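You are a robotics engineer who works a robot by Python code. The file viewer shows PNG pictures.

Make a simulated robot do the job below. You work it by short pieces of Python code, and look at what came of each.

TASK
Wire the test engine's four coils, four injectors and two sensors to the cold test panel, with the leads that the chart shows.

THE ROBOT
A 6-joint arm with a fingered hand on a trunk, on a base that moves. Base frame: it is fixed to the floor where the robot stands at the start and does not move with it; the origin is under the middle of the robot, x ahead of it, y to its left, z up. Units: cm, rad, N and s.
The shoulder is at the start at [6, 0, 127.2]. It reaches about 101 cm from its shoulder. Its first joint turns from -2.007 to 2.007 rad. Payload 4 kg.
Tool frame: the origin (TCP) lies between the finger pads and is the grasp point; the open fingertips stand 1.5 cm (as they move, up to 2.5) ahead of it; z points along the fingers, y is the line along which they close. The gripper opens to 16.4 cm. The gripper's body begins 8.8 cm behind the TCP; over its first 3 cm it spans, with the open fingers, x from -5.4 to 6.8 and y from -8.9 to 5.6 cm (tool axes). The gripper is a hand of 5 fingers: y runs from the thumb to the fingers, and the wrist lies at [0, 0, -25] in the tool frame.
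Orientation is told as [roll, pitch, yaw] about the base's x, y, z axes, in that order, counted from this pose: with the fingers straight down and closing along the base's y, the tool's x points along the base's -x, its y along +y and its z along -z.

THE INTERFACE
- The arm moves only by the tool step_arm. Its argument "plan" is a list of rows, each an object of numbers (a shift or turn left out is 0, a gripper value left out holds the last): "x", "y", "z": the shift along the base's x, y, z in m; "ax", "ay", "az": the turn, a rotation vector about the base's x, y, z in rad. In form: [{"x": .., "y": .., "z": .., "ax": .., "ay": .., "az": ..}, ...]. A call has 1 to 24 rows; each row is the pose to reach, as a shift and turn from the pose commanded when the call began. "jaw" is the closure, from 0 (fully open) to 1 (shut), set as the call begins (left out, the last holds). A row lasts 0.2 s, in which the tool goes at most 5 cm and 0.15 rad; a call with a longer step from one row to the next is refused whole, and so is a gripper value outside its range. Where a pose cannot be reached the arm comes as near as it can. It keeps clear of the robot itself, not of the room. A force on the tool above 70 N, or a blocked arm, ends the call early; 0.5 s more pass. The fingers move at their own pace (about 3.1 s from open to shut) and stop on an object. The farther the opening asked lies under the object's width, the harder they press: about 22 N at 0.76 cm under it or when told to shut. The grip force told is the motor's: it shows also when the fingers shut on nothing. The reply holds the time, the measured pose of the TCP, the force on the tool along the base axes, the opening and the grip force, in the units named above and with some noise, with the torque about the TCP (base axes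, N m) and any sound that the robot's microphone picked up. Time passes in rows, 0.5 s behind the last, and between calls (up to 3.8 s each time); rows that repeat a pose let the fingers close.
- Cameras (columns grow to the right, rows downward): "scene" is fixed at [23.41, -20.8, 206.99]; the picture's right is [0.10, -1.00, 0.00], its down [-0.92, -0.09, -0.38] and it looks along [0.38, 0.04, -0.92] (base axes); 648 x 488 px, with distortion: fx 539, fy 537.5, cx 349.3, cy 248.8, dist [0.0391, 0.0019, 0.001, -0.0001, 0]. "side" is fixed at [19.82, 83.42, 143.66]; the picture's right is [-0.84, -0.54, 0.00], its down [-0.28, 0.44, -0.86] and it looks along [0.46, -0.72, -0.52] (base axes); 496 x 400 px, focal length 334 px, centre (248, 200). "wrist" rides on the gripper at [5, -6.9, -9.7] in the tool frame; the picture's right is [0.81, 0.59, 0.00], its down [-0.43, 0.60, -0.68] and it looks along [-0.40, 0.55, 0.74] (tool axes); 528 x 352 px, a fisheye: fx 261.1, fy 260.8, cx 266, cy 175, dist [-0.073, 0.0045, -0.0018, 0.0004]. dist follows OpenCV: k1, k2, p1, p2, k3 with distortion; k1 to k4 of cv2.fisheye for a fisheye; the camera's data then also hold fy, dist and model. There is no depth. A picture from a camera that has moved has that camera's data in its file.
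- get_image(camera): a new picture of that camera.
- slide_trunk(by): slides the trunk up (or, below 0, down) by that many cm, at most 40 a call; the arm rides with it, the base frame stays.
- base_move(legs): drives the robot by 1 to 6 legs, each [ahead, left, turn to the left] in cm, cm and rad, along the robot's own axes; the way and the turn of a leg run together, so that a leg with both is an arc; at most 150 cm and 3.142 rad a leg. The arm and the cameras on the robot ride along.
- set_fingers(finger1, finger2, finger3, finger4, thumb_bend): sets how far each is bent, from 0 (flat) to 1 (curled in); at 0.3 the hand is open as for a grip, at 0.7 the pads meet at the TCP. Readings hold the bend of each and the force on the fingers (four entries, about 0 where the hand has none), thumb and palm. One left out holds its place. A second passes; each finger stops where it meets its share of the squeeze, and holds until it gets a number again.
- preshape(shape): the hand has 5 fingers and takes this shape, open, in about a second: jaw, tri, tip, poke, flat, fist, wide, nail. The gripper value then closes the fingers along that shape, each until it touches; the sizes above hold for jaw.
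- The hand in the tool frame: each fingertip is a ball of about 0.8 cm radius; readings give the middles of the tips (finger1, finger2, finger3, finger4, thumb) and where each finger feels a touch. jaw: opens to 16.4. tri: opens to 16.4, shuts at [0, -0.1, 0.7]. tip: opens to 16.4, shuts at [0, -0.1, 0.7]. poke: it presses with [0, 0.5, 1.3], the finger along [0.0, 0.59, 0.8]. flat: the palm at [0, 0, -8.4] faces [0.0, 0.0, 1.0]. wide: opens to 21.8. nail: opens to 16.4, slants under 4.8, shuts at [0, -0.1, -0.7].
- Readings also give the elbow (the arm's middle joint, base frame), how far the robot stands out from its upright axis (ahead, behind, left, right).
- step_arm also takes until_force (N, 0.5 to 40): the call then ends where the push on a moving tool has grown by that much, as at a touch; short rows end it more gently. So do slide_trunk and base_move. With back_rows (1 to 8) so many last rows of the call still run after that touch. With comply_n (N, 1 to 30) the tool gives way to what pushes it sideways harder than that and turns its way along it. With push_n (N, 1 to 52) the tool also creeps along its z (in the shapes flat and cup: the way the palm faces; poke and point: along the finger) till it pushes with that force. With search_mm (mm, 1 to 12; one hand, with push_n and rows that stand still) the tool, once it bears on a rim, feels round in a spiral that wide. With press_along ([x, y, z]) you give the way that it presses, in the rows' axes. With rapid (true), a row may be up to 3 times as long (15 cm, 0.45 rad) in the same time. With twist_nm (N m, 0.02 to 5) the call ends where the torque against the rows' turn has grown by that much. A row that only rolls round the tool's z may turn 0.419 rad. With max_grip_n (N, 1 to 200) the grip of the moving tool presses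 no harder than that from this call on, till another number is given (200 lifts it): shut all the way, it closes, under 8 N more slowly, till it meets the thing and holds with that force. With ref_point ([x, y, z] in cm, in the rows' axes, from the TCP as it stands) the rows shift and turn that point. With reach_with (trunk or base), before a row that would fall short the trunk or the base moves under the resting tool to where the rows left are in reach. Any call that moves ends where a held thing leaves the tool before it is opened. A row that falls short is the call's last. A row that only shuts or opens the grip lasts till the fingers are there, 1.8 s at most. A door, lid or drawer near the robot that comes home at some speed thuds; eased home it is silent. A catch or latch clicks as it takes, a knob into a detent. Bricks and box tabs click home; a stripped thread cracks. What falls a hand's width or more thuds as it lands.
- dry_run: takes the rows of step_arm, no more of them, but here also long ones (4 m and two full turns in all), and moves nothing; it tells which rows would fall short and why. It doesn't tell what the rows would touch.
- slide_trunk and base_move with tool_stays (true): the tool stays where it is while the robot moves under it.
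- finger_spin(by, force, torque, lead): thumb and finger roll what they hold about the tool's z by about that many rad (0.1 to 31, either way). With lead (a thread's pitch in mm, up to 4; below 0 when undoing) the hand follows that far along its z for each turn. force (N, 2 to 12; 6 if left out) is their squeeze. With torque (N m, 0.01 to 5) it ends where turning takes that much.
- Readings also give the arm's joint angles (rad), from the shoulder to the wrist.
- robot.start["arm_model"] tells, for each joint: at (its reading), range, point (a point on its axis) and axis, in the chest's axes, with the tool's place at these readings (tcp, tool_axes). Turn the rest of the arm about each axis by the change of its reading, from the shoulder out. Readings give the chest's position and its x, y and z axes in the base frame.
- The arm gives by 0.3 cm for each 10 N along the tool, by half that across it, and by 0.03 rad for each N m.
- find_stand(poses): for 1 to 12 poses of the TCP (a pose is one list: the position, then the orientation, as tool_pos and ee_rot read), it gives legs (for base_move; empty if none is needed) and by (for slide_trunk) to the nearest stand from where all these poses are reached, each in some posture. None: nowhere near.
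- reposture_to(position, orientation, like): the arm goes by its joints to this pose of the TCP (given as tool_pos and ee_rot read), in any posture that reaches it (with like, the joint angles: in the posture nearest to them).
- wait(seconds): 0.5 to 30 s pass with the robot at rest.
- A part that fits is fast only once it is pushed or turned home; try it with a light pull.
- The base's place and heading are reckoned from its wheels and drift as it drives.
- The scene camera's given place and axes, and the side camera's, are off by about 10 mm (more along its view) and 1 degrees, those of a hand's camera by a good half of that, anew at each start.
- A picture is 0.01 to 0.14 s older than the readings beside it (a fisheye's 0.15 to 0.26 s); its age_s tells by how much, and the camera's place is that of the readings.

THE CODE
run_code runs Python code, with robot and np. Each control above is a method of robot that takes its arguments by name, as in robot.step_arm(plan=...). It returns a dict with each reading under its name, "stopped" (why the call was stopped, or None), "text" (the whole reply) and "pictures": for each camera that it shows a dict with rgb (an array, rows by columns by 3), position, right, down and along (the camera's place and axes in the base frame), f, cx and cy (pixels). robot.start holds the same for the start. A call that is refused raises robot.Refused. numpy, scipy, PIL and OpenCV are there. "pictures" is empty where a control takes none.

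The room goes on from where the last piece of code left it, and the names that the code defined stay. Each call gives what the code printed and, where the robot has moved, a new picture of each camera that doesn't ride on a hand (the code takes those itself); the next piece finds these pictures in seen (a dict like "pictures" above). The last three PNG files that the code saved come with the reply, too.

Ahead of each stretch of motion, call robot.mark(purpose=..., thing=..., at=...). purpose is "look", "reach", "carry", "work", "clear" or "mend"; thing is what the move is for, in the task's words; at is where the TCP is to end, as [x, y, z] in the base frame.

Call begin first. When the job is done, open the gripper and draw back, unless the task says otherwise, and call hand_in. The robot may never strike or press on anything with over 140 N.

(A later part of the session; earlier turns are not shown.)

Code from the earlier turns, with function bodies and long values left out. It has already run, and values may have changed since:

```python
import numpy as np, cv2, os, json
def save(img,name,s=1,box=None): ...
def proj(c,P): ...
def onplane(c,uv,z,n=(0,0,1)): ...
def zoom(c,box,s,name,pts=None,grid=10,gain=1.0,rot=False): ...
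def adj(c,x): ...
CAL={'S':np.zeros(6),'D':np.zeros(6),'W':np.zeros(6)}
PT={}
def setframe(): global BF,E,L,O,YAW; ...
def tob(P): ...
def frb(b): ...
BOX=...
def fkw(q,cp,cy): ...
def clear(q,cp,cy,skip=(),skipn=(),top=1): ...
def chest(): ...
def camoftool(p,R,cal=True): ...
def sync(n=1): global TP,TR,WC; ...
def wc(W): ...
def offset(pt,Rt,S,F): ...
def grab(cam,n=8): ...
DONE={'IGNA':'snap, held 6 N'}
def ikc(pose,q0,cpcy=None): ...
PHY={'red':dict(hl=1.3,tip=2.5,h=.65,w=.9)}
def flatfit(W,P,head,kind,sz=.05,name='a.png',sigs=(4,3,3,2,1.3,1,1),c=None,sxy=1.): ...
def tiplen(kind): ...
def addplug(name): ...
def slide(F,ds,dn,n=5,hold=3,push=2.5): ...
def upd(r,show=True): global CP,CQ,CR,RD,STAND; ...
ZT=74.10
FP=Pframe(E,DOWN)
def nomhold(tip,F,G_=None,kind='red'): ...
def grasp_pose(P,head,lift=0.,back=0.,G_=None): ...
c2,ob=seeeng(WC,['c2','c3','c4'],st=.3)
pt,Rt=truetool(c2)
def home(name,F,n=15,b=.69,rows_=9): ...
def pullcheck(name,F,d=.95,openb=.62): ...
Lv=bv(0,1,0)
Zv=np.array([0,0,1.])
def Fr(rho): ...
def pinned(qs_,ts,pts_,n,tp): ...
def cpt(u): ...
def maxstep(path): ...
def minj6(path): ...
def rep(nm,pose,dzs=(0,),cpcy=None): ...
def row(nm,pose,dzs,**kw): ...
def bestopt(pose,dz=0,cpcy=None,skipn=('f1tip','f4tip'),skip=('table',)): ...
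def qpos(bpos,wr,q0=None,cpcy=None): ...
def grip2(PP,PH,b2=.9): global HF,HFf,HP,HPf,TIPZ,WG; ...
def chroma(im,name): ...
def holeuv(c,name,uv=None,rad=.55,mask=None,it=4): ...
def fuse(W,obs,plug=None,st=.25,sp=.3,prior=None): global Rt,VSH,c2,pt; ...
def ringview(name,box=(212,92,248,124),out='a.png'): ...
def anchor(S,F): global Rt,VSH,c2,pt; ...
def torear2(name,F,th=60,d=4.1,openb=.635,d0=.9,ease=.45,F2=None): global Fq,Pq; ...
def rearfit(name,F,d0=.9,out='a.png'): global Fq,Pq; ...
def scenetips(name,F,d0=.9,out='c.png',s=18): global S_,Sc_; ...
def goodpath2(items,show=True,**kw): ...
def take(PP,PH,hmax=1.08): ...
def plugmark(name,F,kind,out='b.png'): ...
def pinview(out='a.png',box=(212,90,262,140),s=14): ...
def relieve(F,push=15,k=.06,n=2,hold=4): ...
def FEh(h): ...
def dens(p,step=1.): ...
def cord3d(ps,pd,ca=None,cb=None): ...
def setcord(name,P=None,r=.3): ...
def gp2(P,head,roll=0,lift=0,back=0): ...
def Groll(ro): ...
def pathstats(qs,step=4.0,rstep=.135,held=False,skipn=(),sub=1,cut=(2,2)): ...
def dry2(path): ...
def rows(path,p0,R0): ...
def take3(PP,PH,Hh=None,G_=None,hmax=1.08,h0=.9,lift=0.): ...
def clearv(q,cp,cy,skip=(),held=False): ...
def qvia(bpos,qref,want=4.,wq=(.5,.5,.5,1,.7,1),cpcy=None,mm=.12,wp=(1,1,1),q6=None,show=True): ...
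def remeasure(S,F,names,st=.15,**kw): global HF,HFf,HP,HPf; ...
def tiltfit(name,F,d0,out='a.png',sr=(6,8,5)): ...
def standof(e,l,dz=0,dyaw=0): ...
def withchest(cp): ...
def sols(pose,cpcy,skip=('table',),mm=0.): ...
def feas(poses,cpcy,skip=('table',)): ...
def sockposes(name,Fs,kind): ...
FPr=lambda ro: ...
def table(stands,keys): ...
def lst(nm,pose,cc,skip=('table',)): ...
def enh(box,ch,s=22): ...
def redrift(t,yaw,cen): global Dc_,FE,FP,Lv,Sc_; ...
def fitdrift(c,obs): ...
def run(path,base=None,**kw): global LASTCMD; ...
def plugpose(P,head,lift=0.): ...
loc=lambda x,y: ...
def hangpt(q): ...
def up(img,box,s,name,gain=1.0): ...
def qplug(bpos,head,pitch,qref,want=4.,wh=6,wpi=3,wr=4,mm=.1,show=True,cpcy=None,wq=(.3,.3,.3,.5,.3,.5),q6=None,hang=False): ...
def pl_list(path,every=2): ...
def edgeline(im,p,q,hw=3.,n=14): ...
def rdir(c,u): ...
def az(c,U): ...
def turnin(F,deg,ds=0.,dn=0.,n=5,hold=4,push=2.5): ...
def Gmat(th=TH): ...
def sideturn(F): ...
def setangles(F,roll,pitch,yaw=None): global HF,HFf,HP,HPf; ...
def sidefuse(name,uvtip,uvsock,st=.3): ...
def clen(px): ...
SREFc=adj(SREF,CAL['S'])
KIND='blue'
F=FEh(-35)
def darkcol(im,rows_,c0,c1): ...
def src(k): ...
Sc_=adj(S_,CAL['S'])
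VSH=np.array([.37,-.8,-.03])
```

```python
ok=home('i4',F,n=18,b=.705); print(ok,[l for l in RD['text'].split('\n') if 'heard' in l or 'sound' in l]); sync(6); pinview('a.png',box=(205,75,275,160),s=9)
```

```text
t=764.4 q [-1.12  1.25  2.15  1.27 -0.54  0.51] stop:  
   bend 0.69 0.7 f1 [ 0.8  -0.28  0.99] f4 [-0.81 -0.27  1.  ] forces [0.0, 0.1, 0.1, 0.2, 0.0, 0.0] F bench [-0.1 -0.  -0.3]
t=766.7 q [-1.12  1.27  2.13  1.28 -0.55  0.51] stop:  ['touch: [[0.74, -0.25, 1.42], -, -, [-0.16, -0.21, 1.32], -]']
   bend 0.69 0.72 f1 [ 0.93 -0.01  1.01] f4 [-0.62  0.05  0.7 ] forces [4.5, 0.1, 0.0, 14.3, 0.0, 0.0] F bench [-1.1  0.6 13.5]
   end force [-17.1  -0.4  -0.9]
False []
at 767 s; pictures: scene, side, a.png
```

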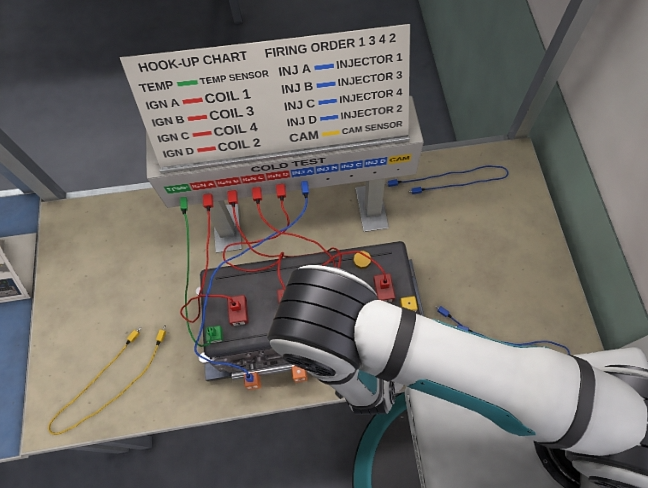

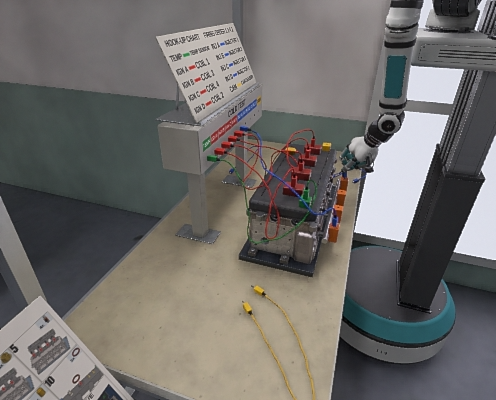

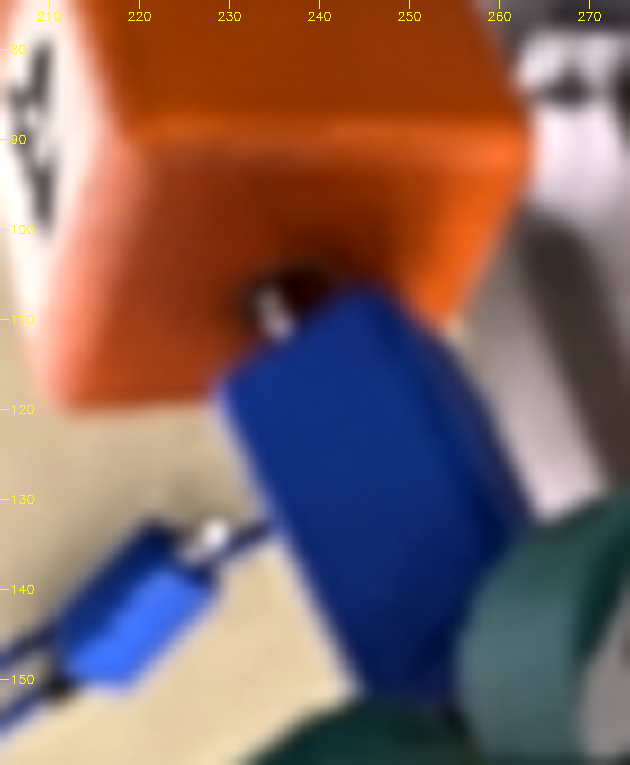

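```python
ob={'i4':np.array([237.8,108.5])}
fuse(WC,{},st=.1); print(proj(c2,PT['i4']))
x,back,tipc=tiltfit('i4',F,.3,'a.png',sr=(10,10,8)); print(tob(TP)); save(WC['rgb'],'b.png',2)
```

```text
fused view shift [ 0.37 -0.8  -0.03] sd [0.1 0.1 0.1] res []
[[235.76 102.67]]
   depth 0.17 off [-0.    0.01] angles [11.9 16.6 -1.3] sd [0.04 0.02 0.03 0.93 2.54 1.01] cost 24 back [-3.24 -0.03  0.98] tips mid [-3.67  0.19  0.3 ]
[-36.79 -15.58  89.84]
at 767 s; pictures: a.png, b.png
```

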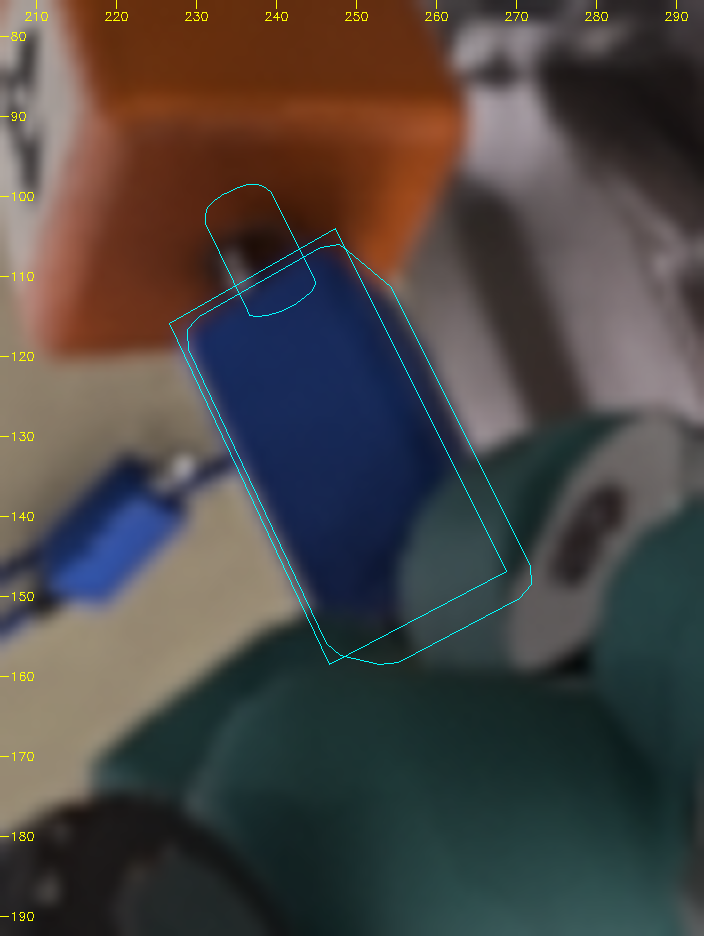

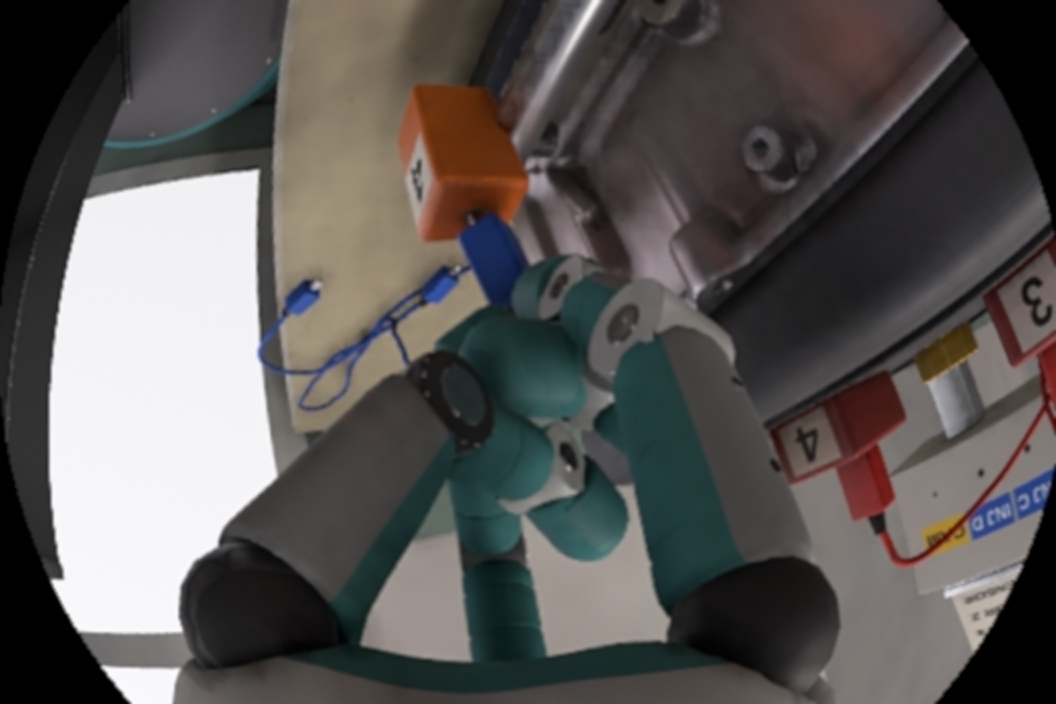

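```python
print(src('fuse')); 
V0=VSH.copy()
fuse(WC,{'i4':np.array([237.6,108.3])},st=.25); print(proj(c2,PT['i4']))
x,back,tipc=tiltfit('i4',F,.3,'a.png',sr=(10,10,8))
D_=grab('side',8); Dc_=adj(D_,CAL['D']); zoom(Dc_,(330,150,365,190),20,'b.png',pts=None,gain=1.3)
print(proj(Dc_,[PT['i4'],PT['i4']-F[:,0]*3.2]))
```

```text
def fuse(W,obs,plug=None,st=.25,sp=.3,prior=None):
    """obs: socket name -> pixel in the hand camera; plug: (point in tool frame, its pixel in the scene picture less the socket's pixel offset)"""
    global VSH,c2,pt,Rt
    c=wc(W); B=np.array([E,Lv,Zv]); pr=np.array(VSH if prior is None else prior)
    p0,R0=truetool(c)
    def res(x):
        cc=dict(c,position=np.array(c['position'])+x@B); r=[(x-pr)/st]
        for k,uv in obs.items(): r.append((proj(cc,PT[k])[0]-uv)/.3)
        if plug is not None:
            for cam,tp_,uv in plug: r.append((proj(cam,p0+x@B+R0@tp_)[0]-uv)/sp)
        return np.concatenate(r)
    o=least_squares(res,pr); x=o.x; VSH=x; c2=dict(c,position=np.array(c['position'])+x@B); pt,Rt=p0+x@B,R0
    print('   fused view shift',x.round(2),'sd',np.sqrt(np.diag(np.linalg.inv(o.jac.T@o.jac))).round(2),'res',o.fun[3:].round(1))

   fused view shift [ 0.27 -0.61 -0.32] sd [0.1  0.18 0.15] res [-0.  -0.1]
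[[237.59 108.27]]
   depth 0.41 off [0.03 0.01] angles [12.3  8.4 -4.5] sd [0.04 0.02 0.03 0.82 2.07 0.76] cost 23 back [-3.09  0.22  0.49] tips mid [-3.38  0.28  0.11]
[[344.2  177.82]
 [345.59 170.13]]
at 767 s; pictures: a.png, b.png
```

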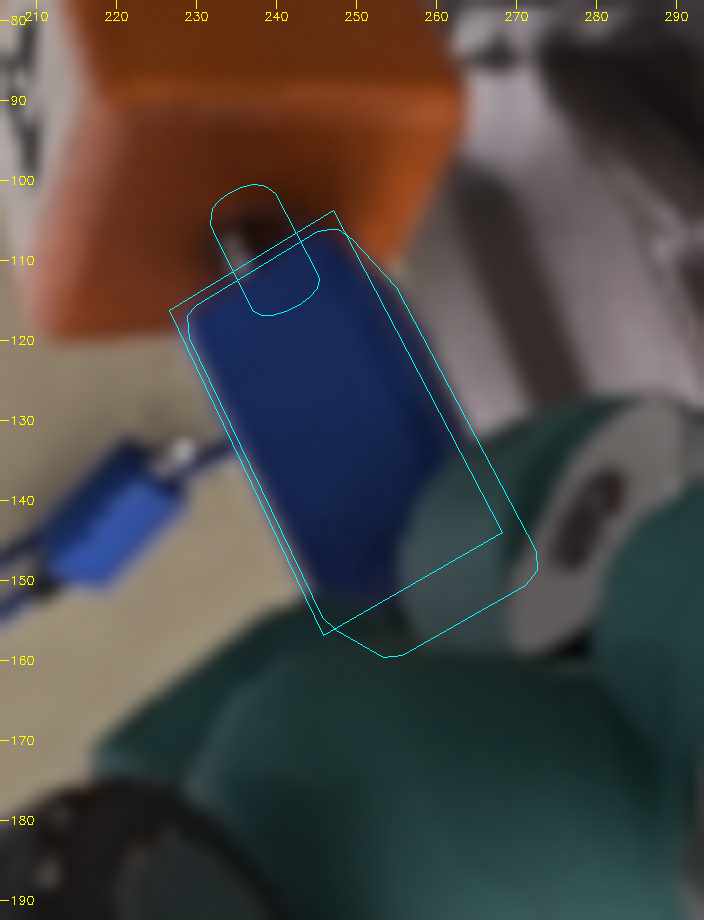

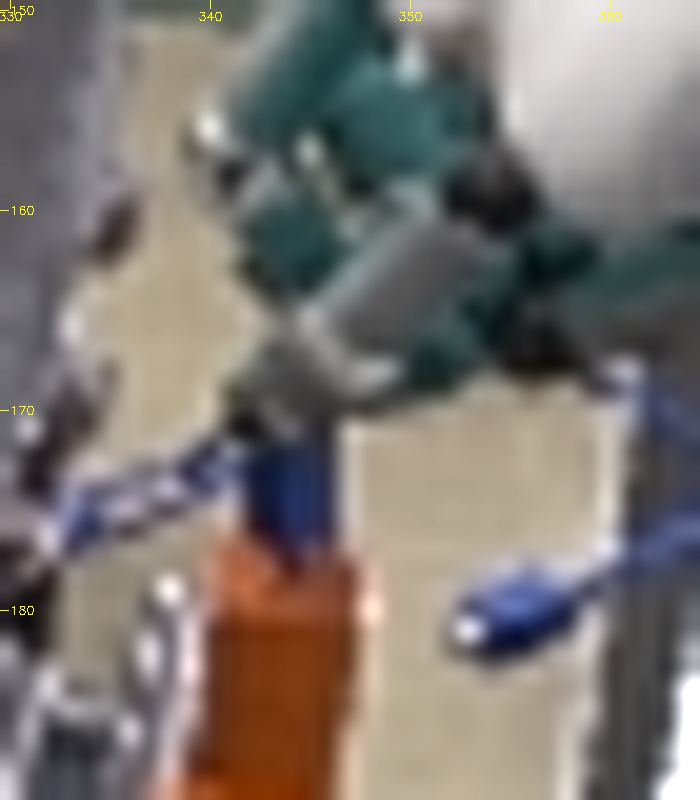

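```python
print((np.array([E,Lv,Zv])@F).round(2))
r=slide(F,-.2,-.45,n=4,hold=5,push=19); print([l for l in RD['text'].split('\n') if 'heard' in l or 'mean' in l])
if 'snap' in r['text'] or 'click' in r['text']: DONE['i4']='snap'; addplug('i4')
sync(6); pinview('a.png',box=(205,75,275,160),s=9)
```

```text
[[ 0.    0.57  0.82]
 [ 0.    0.82 -0.57]
 [-1.    0.    0.  ]]
t=768.4 q [-1.14  1.28  2.13  1.28 -0.54  0.53] stop: stopped in row 6: the held thing left the tool; the commanded pose is now t ['touch: [[0.47, -0.6, 1.27], -, -, [-0.52, -0.46, 1.49], -]', 'heard: snap']
   bend 0.69 0.7 f1 [ 0.93 -0.28  0.95] f4 [-0.59 -0.59  0.9 ] forces [0.5, 0.0, 0.0, 8.3, 0.0, 0.0] F bench [-3.5 -0.1 12.1]
   moved [ 0.45 -0.33 -0.49]
['mean force: [-3.39, -0.9, 12.11]', 'heard: snap']
at 768 s; pictures: scene, side, a.png
```

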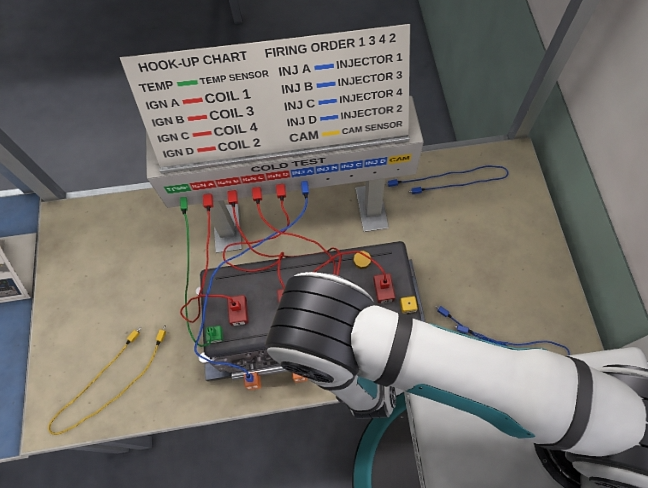

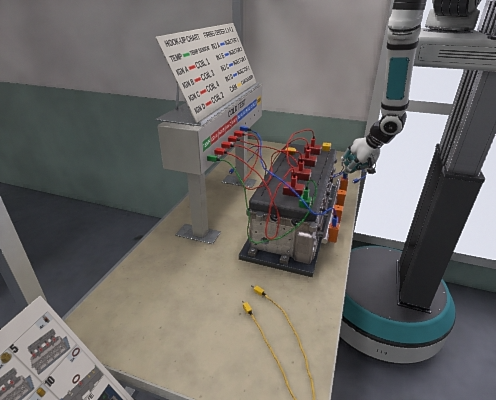

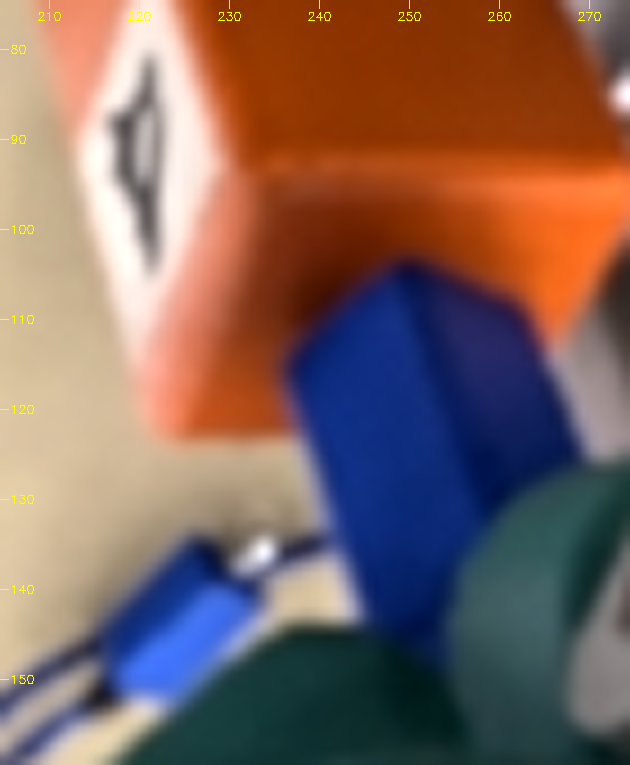

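```python
Wp=pullcheck('i4',F,d=1.1,openb=.62); sync(6); pinview('a.png',box=(195,65,285,160),s=8); save(WC['rgb'],'b.png',2)
```

```text
t=769.2 q [-1.14  1.28  2.13  1.28 -0.54  0.53] stop: stopped in row 2: the held thing left the tool; the commanded pose is now t 
   bend 0.7 0.68 f1 [ 0.75 -0.08  0.98] f4 [-0.98 -0.12  1.13] forces [0.2, 0.1, 0.0, 0.0, 0.0, 0.0] F bench [ 0.5  0.1 -0.1]
   bench [-37.44 -15.45  89.63]
   pull 0.1 N
t=770.5 q [-1.14  1.28  2.13  1.28 -0.54  0.53] stop:  
   bend 0.62 0.62 f1 [ 2.31 -0.83  1.07] f4 [-2.25 -0.8   1.08] forces [0.0, 0.1, 0.0, 0.0, 0.0, 0.0] F bench [-0.1  0.2  0.3]
at 770 s; pictures: scene, side, a.png, b.png
```

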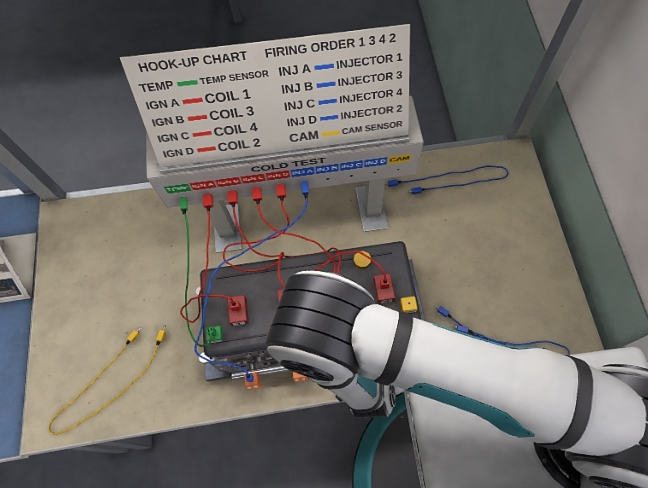

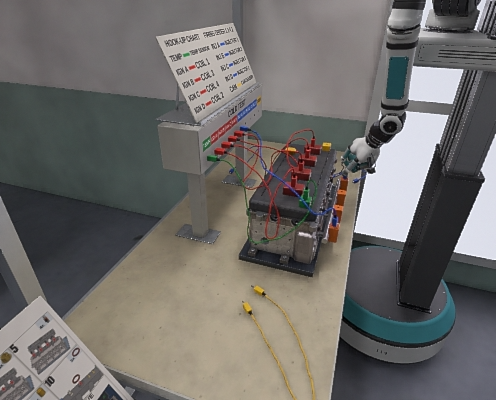

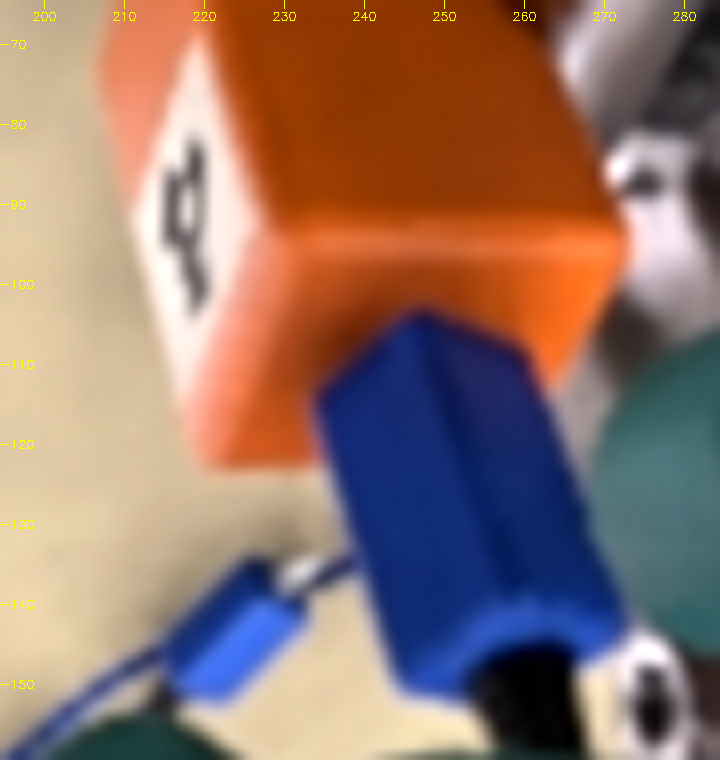

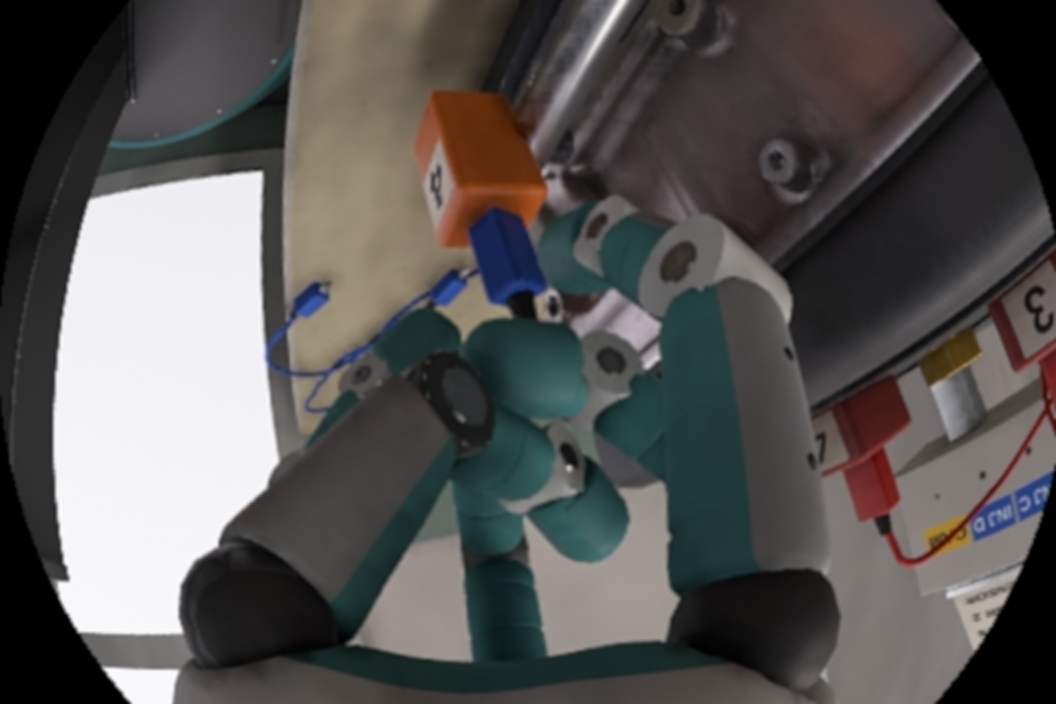

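```python
sync(10); Wt=WC
zoom(Sc_,(420,295,590,375),7,'a.png',gain=1.1)
zoom(WC,(120,120,240,220),9,'b.png',gain=1.1)
cc=wc(WC); fuse(WC,{},st=.1)
for nm,uv in dict(b3b=(155.5,150),b2b=(224,143.5)).items(): print(nm,tob(onplane(c2,uv,ZT+.65)))
for nm,uv in dict(b2a=(443,311),b2b=(463,329)).items(): print(nm,tob(onplane(Sc_,uv,ZT+.65)))
```

```text
fused view shift [ 0.27 -0.61 -0.32] sd [0.1 0.1 0.1] res []
b3b [-40.57 -36.75  74.75]
b2b [-30.18 -36.67  74.75]
b2a [-25.03 -32.54  74.75]
b2b [-30.33 -36.41  74.75]
at 770 s; pictures: a.png, b.png
```

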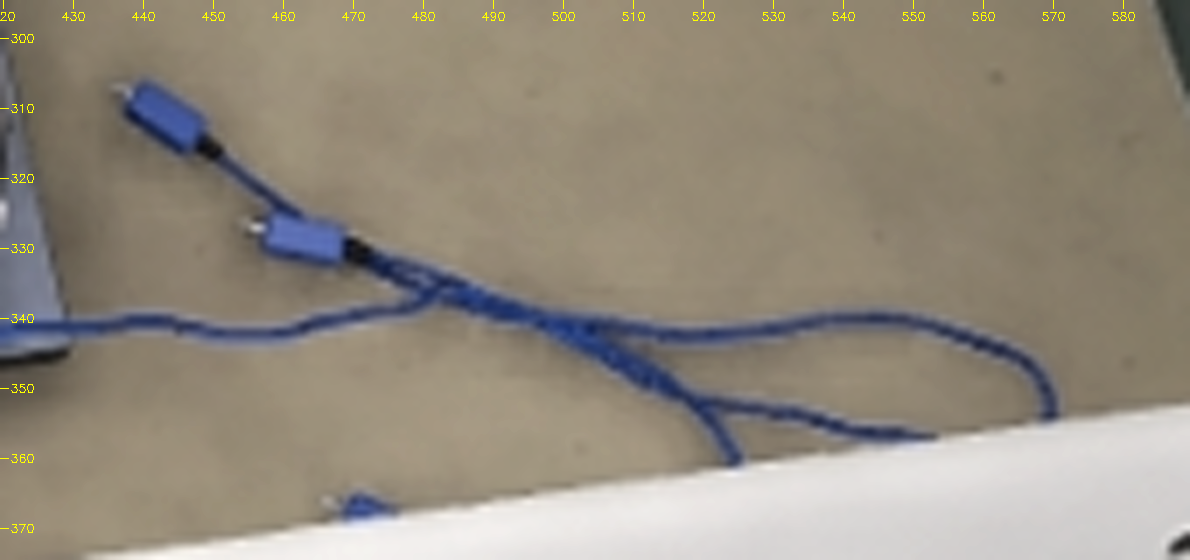

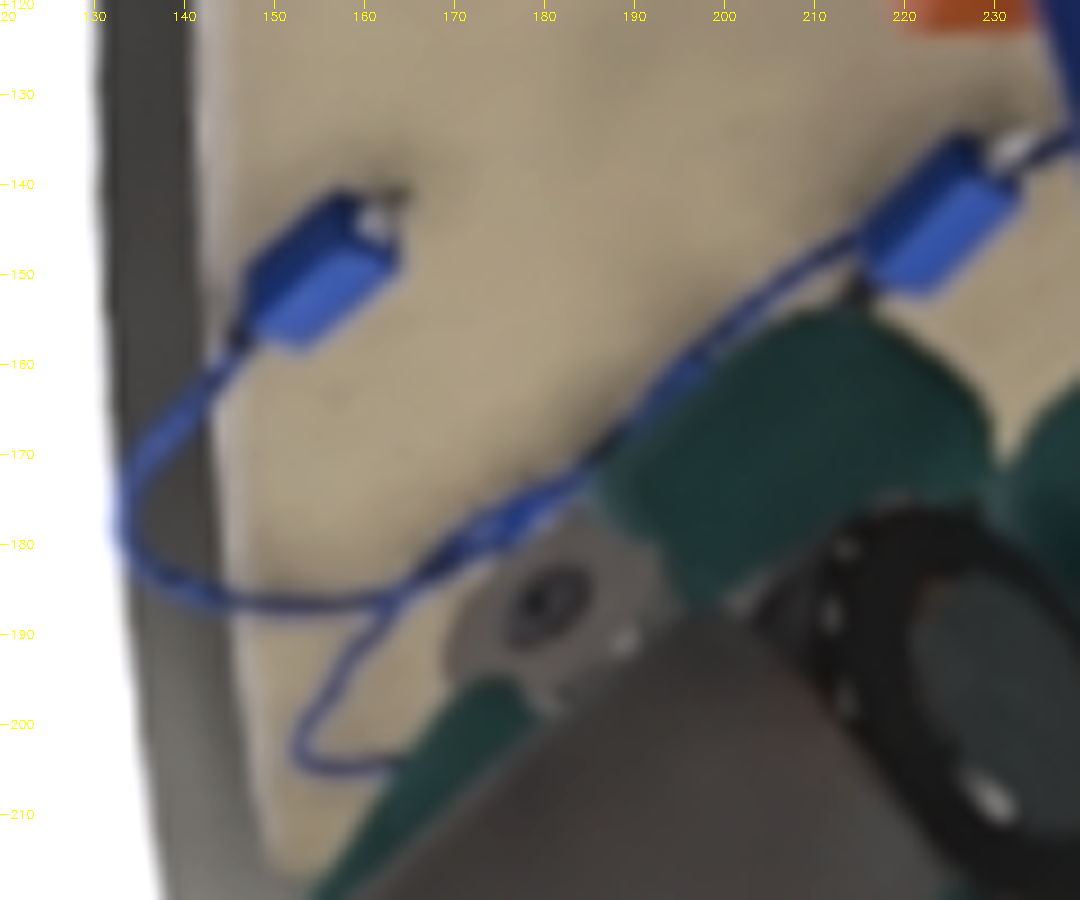

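```python
ims=[k for k,v in globals().items() if isinstance(v,dict) and 'rgb' in v]
print([(k,globals()[k]['rgb'].shape[:2]) for k in ims])
zoom(SREFc,(420,285,590,385),7,'a.png',gain=1.1)
c0=robot.start['pictures']['scene']; zoom(c0,(420,285,590,385),7,'b.png',gain=1.1)
```

```text
[('sc', (488, 648)), ('sd', (400, 496)), ('pw', (352, 528)), ('S0', (488, 648)), ('D0', (400, 496)), ('W0', (352, 528)), ('W1', (352, 528)), ('D1', (400, 496)), ('S1', (488, 648)), ('Sc', (488, 648)), ('Dc', (400, 496)), ('c', (352, 528)), ('W2', (352, 528)), ('S2', (488, 648)), ('D2', (400, 496)), ('Sc2', (488, 648)), ('W2c', (352, 528)), ('WC', (352, 528)), ('W3', (352, 528)), ('D3', (400, 496)), ('S3', (488, 648)), ('W3c', (352, 528)), ('W4', (352, 528)), ('W4c', (352, 528)), ('W5', (352, 528)), ('S5', (488, 648)), ('W6', (352, 528)), ('W7', (352, 528)), ('W8', (352, 528)), ('W9', (352, 528)), ('W10', (352, 528)), ('c_', (352, 528)), ('D5', (400, 496)), ('c2_', (400, 496)), ('W11', (352, 528)), ('c2', (352, 528)), ('W12', (352, 528)), ('W13', (352, 528)), ('W14', (352, 528)), ('W15', (352, 528)), ('W16', (352, 528)), ('W17', (352, 528)), ('W18', (352, 528)), ('W19', (352, 528)), ('Wtmp', (352, 528)), ('W', (352, 528)), ('S_', (488, 648)), ('D_', (400, 496)), ('Wa', (352, 528)), ('Wb', (352, 528)), ('Wc', (352, 528)), ('Sc_', (488, 648)), ('Dc_', (400, 496)), ('Wm', (352, 528)), ('Wk', (352, 528)), ('W31', (352, 528)), ('WG', (352, 528)), ('cc', (352, 528)), ('Wk2', (352, 528)), ('W32', (352, 528)), ('Wp', (352, 528)), ('WY1', (352, 528)), ('WY2', (352, 528)), ('WY3', (352, 528)), ('WS0', (352, 528)), ('WGa', (352, 528)), ('WGb', (352, 528)), ('WGc', (352, 528)), ('Dprev', (400, 496)), ('Dsock', (400, 496)), ('SREF', (488, 648)), ('SREFc', (488, 648)), ('DREF', (400, 496)), ('DREFc', (400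, 496)), ('Wt', (352, 528))]
at 770 s; pictures: a.png, b.png
```

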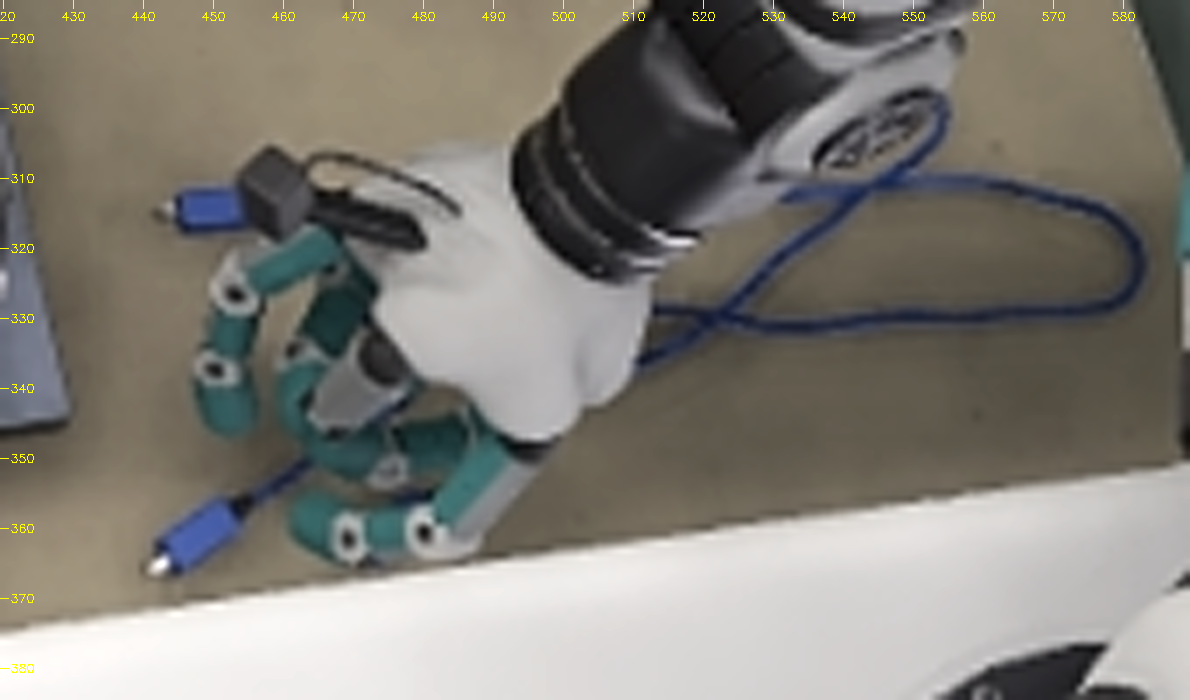

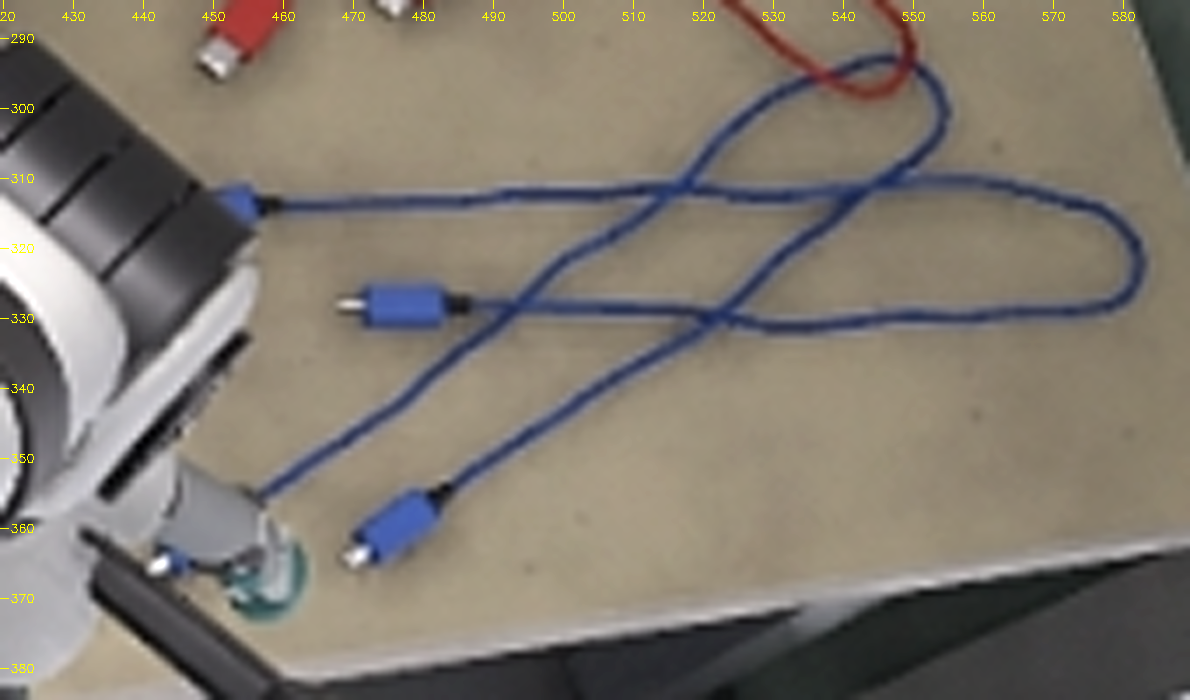

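```python
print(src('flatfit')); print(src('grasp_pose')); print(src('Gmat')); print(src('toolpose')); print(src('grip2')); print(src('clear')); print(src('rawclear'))
a=onplane(c2,(161,143.5),ZT+.65); b=onplane(c2,(146,157),ZT+.65); d=tob(a)-tob(b); print(tob(a),tob(b),np.degrees(np.arctan2(d[1],d[0])))
print(list(BOX.keys()))
```

```text
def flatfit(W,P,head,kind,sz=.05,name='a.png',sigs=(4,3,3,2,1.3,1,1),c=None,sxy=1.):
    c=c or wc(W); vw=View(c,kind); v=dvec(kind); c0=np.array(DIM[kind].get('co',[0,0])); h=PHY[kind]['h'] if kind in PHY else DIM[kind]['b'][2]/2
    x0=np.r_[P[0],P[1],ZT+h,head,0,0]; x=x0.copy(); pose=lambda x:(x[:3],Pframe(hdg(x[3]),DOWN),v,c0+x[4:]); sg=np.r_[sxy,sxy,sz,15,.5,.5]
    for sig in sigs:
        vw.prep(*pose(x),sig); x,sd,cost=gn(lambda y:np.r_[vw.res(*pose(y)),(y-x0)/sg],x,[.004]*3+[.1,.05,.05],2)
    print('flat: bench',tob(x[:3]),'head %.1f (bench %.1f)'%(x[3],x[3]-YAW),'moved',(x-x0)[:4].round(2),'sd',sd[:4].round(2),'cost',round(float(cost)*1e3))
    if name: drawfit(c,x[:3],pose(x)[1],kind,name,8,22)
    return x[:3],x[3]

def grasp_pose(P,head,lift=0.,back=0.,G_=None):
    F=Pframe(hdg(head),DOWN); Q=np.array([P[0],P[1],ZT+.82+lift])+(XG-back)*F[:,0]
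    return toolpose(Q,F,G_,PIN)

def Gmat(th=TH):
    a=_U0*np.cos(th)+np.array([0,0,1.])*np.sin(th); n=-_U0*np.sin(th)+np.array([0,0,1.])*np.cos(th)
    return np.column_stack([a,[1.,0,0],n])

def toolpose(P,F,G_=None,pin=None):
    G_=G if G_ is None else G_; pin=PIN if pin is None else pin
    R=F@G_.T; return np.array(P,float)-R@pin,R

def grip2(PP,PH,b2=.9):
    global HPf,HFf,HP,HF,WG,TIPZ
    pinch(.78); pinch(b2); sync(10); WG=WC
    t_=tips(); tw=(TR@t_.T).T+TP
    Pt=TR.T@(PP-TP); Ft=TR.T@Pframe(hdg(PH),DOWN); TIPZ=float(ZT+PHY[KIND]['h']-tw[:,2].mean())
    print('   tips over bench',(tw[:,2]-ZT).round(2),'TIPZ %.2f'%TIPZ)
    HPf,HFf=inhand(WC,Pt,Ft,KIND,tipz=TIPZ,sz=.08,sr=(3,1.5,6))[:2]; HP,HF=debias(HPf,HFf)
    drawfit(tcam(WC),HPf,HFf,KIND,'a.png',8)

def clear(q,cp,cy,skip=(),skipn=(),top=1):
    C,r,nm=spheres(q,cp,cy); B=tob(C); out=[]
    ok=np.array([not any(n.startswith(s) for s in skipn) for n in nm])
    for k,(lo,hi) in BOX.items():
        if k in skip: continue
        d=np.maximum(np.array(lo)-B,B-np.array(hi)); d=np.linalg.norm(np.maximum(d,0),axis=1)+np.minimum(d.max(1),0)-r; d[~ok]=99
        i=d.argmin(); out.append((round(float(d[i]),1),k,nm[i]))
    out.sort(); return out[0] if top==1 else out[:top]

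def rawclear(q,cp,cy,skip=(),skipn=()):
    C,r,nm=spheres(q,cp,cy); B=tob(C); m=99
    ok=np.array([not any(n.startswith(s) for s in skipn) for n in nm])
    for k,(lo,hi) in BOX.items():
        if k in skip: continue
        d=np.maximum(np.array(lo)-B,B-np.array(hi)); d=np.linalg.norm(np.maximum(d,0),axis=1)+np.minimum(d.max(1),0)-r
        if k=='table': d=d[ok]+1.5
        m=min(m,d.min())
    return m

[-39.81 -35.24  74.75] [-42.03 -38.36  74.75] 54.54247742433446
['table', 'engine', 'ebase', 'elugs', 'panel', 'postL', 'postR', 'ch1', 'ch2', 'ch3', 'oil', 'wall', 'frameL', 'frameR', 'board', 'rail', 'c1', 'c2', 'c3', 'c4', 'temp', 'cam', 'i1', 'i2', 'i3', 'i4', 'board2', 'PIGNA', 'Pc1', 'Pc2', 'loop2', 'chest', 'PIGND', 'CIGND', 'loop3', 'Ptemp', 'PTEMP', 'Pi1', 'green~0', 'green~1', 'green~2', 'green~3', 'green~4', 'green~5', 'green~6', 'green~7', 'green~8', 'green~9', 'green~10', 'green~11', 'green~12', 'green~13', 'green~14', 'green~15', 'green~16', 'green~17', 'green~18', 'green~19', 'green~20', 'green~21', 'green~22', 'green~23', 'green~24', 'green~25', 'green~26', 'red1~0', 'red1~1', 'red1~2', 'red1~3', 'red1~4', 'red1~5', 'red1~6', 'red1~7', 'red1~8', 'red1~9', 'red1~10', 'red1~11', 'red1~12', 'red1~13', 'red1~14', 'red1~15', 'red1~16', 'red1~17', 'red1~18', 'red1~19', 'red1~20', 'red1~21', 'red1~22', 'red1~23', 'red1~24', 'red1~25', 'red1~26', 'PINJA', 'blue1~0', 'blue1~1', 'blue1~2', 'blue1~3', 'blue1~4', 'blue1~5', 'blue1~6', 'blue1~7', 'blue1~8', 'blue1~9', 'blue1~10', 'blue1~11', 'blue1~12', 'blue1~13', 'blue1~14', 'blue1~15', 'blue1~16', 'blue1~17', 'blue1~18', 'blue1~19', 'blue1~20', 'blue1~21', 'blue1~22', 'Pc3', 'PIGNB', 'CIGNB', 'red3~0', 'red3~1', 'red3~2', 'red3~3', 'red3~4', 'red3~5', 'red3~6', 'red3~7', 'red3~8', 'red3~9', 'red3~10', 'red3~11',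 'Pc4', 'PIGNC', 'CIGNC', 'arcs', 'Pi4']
at 770 s; pictures: none, as the robot has not moved
```

```python
PP,PH=flatfit(None,onplane(c2,(155,150),ZT+.65),YAW+58,'blue',c=c2)
cc=chest()
lst('grasp',grasp_pose(PP,PH),cc); lst('pre',grasp_pose(PP,PH,4,2),cc)
for nm in ('INJB','INJC','INJD'):
    for ro in (0,-10): lst(nm+' %d'%ro,nomhold(PT[nm]-FP[:,0]*1.6,FPr(ro),kind='blue'),cc)
print(BOX['chest'],CQ)
```

```text
flat: bench [-40.64 -36.61  74.74] head 68.4 (bench 54.8) moved [-0.02  0.12 -0.01 -3.24] sd [0.03 0.08 0.05 1.02] cost 30
grasp      0.73 [ 0.99  1.78  1.83  1.89  0.59 -0.85] cl 3.8 sum 1.0 | 0.71 [ 0.99  1.78  1.83 -1.25 -0.59  2.29] cl 3.8 sum 1.0
pre        0.61 [ 1.09  1.67  1.95  1.84  0.55 -0.88] cl 1.3 sum 1.0 | 0.61 [ 1.09  1.67  1.95 -1.3  -0.55  2.26] cl 1.3 sum 1.0
INJB 0     0.68 [-0.58  0.92  1.88 -2.1   0.37 -0.52] cl -1.7 sum -2.6 | 0.38 [-0.58  0.92  1.88  1.04 -0.37  2.62] cl -1.7 sum 3.7
INJB -10   0.76 [-0.65  0.96  1.81 -1.69  0.48 -0.97] cl -2.2 sum -2.7 | 0.76 [-0.65  0.96  1.81  1.46 -0.48  2.17] cl -2.1 sum 3.6
INJC 0     0.51 [-0.49  0.89  1.97 -2.35  0.38 -0.35] cl -1.7 sum -2.7 | 0.21 [-0.49  0.89  1.97  0.79 -0.38  2.79] cl -1.7 sum 3.6
INJC -10   0.66 [-0.56  0.92  1.9  -1.9   0.46 -0.82] cl -2.1 sum -2.7 | 0.66 [-0.56  0.92  1.9   1.24 -0.46  2.32] cl -2.1 sum 3.6
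INJD 0     0.29 [-0.38  0.87  2.03 -2.58  0.4  -0.22] cl -1.7 sum -2.8 | 0.08 [-0.38  0.87  2.03  0.56 -0.4   2.92] cl -1.7 sum 3.5
INJD -10   0.58 [-0.46  0.9   1.98 -2.12  0.46 -0.69] cl -2.2 sum -2.8 | 0.55 [-0.46  0.9   1.98  1.03 -0.46  2.46] cl -2.1 sum 3.5
([np.float64(-85.33976795887655), np.float64(-48.82791276251902), np.float64(124.82)], [np.float64(-52.33976795887655), np.float64(-18.82791276251902), np.float64(132.82)]) [-1.14  1.28  2.13  1.28 -0.54  0.53]
at 770 s; pictures: a.png
```

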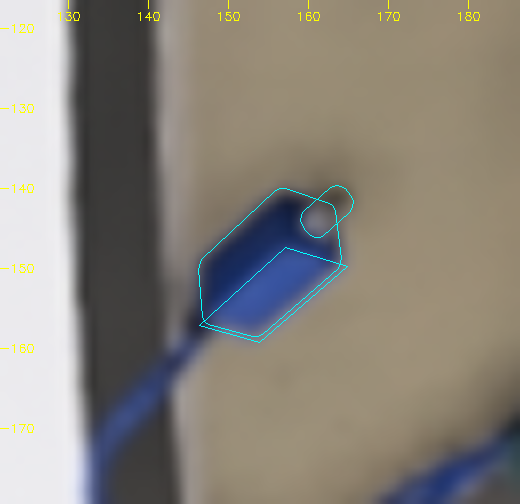

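```python
qG0=ikc(grasp_pose(PP,PH),[.99,1.78,1.83,1.89,.59,-.85]); qG=ikc(grasp_pose(PP,PH,4,2),qG0)
for q in (qG0,qG): print(clear(q,*cc,top=5))
for lift,back in ((4,2),(4,0),(6,0),(8,-2),(10,-3)):
    q=ikc(grasp_pose(PP,PH,lift,back),qG0); print(lift,back,q.round(2),clear(q,*cc,top=3))
TANG=[frb([e,l,74.5]) for e,l in ((-32,-40),(-33.5,-43),(-35.5,-46),(-37,-48))]
for uv in ((482,336),(495,340),(510,348),(520,352),(570,352)): print(uv,tob(onplane(Sc_,uv,ZT+.3)))
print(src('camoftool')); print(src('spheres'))
o=fkw(CQ,*cc); print(len(o)); print(BOX['wall'],BOX['table'])
```

```text
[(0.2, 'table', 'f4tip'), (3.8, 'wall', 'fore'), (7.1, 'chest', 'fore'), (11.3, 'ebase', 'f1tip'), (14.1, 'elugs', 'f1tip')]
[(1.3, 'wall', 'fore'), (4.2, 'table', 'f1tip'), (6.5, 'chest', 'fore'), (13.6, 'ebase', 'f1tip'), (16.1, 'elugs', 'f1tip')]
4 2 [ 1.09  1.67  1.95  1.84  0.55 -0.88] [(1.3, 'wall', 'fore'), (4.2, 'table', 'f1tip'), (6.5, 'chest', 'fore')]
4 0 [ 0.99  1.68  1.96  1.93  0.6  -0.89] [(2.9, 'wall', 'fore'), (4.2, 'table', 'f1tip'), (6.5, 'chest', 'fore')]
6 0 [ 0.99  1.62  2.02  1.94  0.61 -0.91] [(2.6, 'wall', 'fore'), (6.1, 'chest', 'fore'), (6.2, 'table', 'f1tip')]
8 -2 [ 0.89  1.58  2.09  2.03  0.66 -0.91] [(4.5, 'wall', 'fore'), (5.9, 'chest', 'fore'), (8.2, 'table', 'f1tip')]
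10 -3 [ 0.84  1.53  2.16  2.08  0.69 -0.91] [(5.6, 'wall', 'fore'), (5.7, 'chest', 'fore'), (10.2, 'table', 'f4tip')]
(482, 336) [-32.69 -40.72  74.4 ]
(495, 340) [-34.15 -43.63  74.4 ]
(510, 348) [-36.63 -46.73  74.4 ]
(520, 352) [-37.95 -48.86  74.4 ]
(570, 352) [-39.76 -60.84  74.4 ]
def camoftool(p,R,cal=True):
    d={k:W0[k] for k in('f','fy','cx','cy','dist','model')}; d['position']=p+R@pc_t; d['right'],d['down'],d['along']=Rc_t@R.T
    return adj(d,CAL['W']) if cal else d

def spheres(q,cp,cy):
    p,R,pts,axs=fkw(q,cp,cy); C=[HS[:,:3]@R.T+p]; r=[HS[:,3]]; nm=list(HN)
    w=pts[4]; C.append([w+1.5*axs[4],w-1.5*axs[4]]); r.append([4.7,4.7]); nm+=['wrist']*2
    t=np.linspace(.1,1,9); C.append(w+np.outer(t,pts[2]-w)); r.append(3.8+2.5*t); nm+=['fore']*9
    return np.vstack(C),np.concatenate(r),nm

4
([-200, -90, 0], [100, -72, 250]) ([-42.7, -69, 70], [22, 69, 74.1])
at 770 s; pictures: none, as the robot has not moved
```

```python
TANG=np.array([frb([e,l,74.5]) for e,l in ((-32.7,-40.7),(-34.1,-43.6),(-36.6,-46.7),(-38,-48.9))])
Hh=PH-6
for lift,back in ((4,0),(6,-1),(8,-2)):
    g=grasp_pose(PP,Hh,lift,back); q=ikc(g,qG0); cm=camoftool(*g); print(lift,back,q.round(2),clear(q,*cc,top=2),proj(cm,TANG).round(0).tolist(),np.linalg.norm(TANG-cm['position'],axis=1).round(0))
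qG=ikc(grasp_pose(PP,Hh,4,0),qG0)
print(CQ,tob(TP)); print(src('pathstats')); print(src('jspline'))
```

```text
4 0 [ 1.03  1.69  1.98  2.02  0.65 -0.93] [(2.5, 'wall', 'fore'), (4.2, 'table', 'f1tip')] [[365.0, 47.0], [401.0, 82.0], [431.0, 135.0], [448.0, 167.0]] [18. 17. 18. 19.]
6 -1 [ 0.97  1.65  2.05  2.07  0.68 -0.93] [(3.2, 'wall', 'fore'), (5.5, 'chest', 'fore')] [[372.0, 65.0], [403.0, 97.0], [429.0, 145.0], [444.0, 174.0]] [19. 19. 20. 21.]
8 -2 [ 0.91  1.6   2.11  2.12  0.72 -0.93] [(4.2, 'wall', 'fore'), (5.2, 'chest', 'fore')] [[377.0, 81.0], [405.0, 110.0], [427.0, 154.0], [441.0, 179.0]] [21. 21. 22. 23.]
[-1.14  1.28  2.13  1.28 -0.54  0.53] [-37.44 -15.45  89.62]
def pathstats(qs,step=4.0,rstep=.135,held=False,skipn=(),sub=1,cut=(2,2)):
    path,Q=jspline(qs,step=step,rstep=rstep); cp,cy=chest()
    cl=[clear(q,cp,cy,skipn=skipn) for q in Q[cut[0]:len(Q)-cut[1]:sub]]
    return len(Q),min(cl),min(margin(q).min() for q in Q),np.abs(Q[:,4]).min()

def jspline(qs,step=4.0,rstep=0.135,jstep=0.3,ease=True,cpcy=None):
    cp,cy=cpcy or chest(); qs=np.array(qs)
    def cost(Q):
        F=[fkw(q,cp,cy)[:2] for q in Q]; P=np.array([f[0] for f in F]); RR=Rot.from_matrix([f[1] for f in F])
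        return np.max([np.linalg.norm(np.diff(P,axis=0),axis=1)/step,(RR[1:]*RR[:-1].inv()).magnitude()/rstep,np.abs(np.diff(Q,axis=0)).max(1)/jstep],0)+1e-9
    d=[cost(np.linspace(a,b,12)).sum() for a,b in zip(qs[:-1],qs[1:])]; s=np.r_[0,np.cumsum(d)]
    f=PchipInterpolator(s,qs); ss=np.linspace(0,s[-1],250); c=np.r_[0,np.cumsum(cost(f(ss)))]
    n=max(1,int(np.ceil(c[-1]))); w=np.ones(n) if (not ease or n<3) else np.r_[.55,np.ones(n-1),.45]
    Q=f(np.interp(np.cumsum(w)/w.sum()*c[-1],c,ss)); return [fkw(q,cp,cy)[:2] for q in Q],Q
at 770 s; pictures: none, as the robot has not moved
```

```python
for dh in (0,6,10):
    q=ikc(grasp_pose(PP,PH+dh,4,0),qG0); print(dh,q.round(2),clear(q,*cc,top=2))
Hh=PH+5
qG=ikc(grasp_pose(PP,Hh,4,0),[.99,1.68,1.96,-1.21,-.6,2.25]); print(qG)
# cord from injector 4 as an obstacle
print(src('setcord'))
cp_=np.array([[-36.3,-16.5,90],[-35.8,-17.2,93],[-34.8,-20,94],[-34,-24,91],[-33.5,-29,85],[-33,-35,79],[-32.7,-40.7,75]])
```

```text
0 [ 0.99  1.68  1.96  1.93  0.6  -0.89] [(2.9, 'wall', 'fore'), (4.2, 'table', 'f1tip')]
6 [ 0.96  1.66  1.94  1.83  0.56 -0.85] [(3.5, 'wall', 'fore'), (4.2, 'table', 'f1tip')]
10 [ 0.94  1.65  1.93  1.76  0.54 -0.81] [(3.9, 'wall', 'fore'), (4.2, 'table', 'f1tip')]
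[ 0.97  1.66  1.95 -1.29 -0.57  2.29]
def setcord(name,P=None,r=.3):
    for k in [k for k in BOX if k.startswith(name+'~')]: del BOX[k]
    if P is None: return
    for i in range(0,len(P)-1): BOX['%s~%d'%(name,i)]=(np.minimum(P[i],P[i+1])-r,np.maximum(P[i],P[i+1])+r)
at 770 s; pictures: none, as the robot has not moved
```

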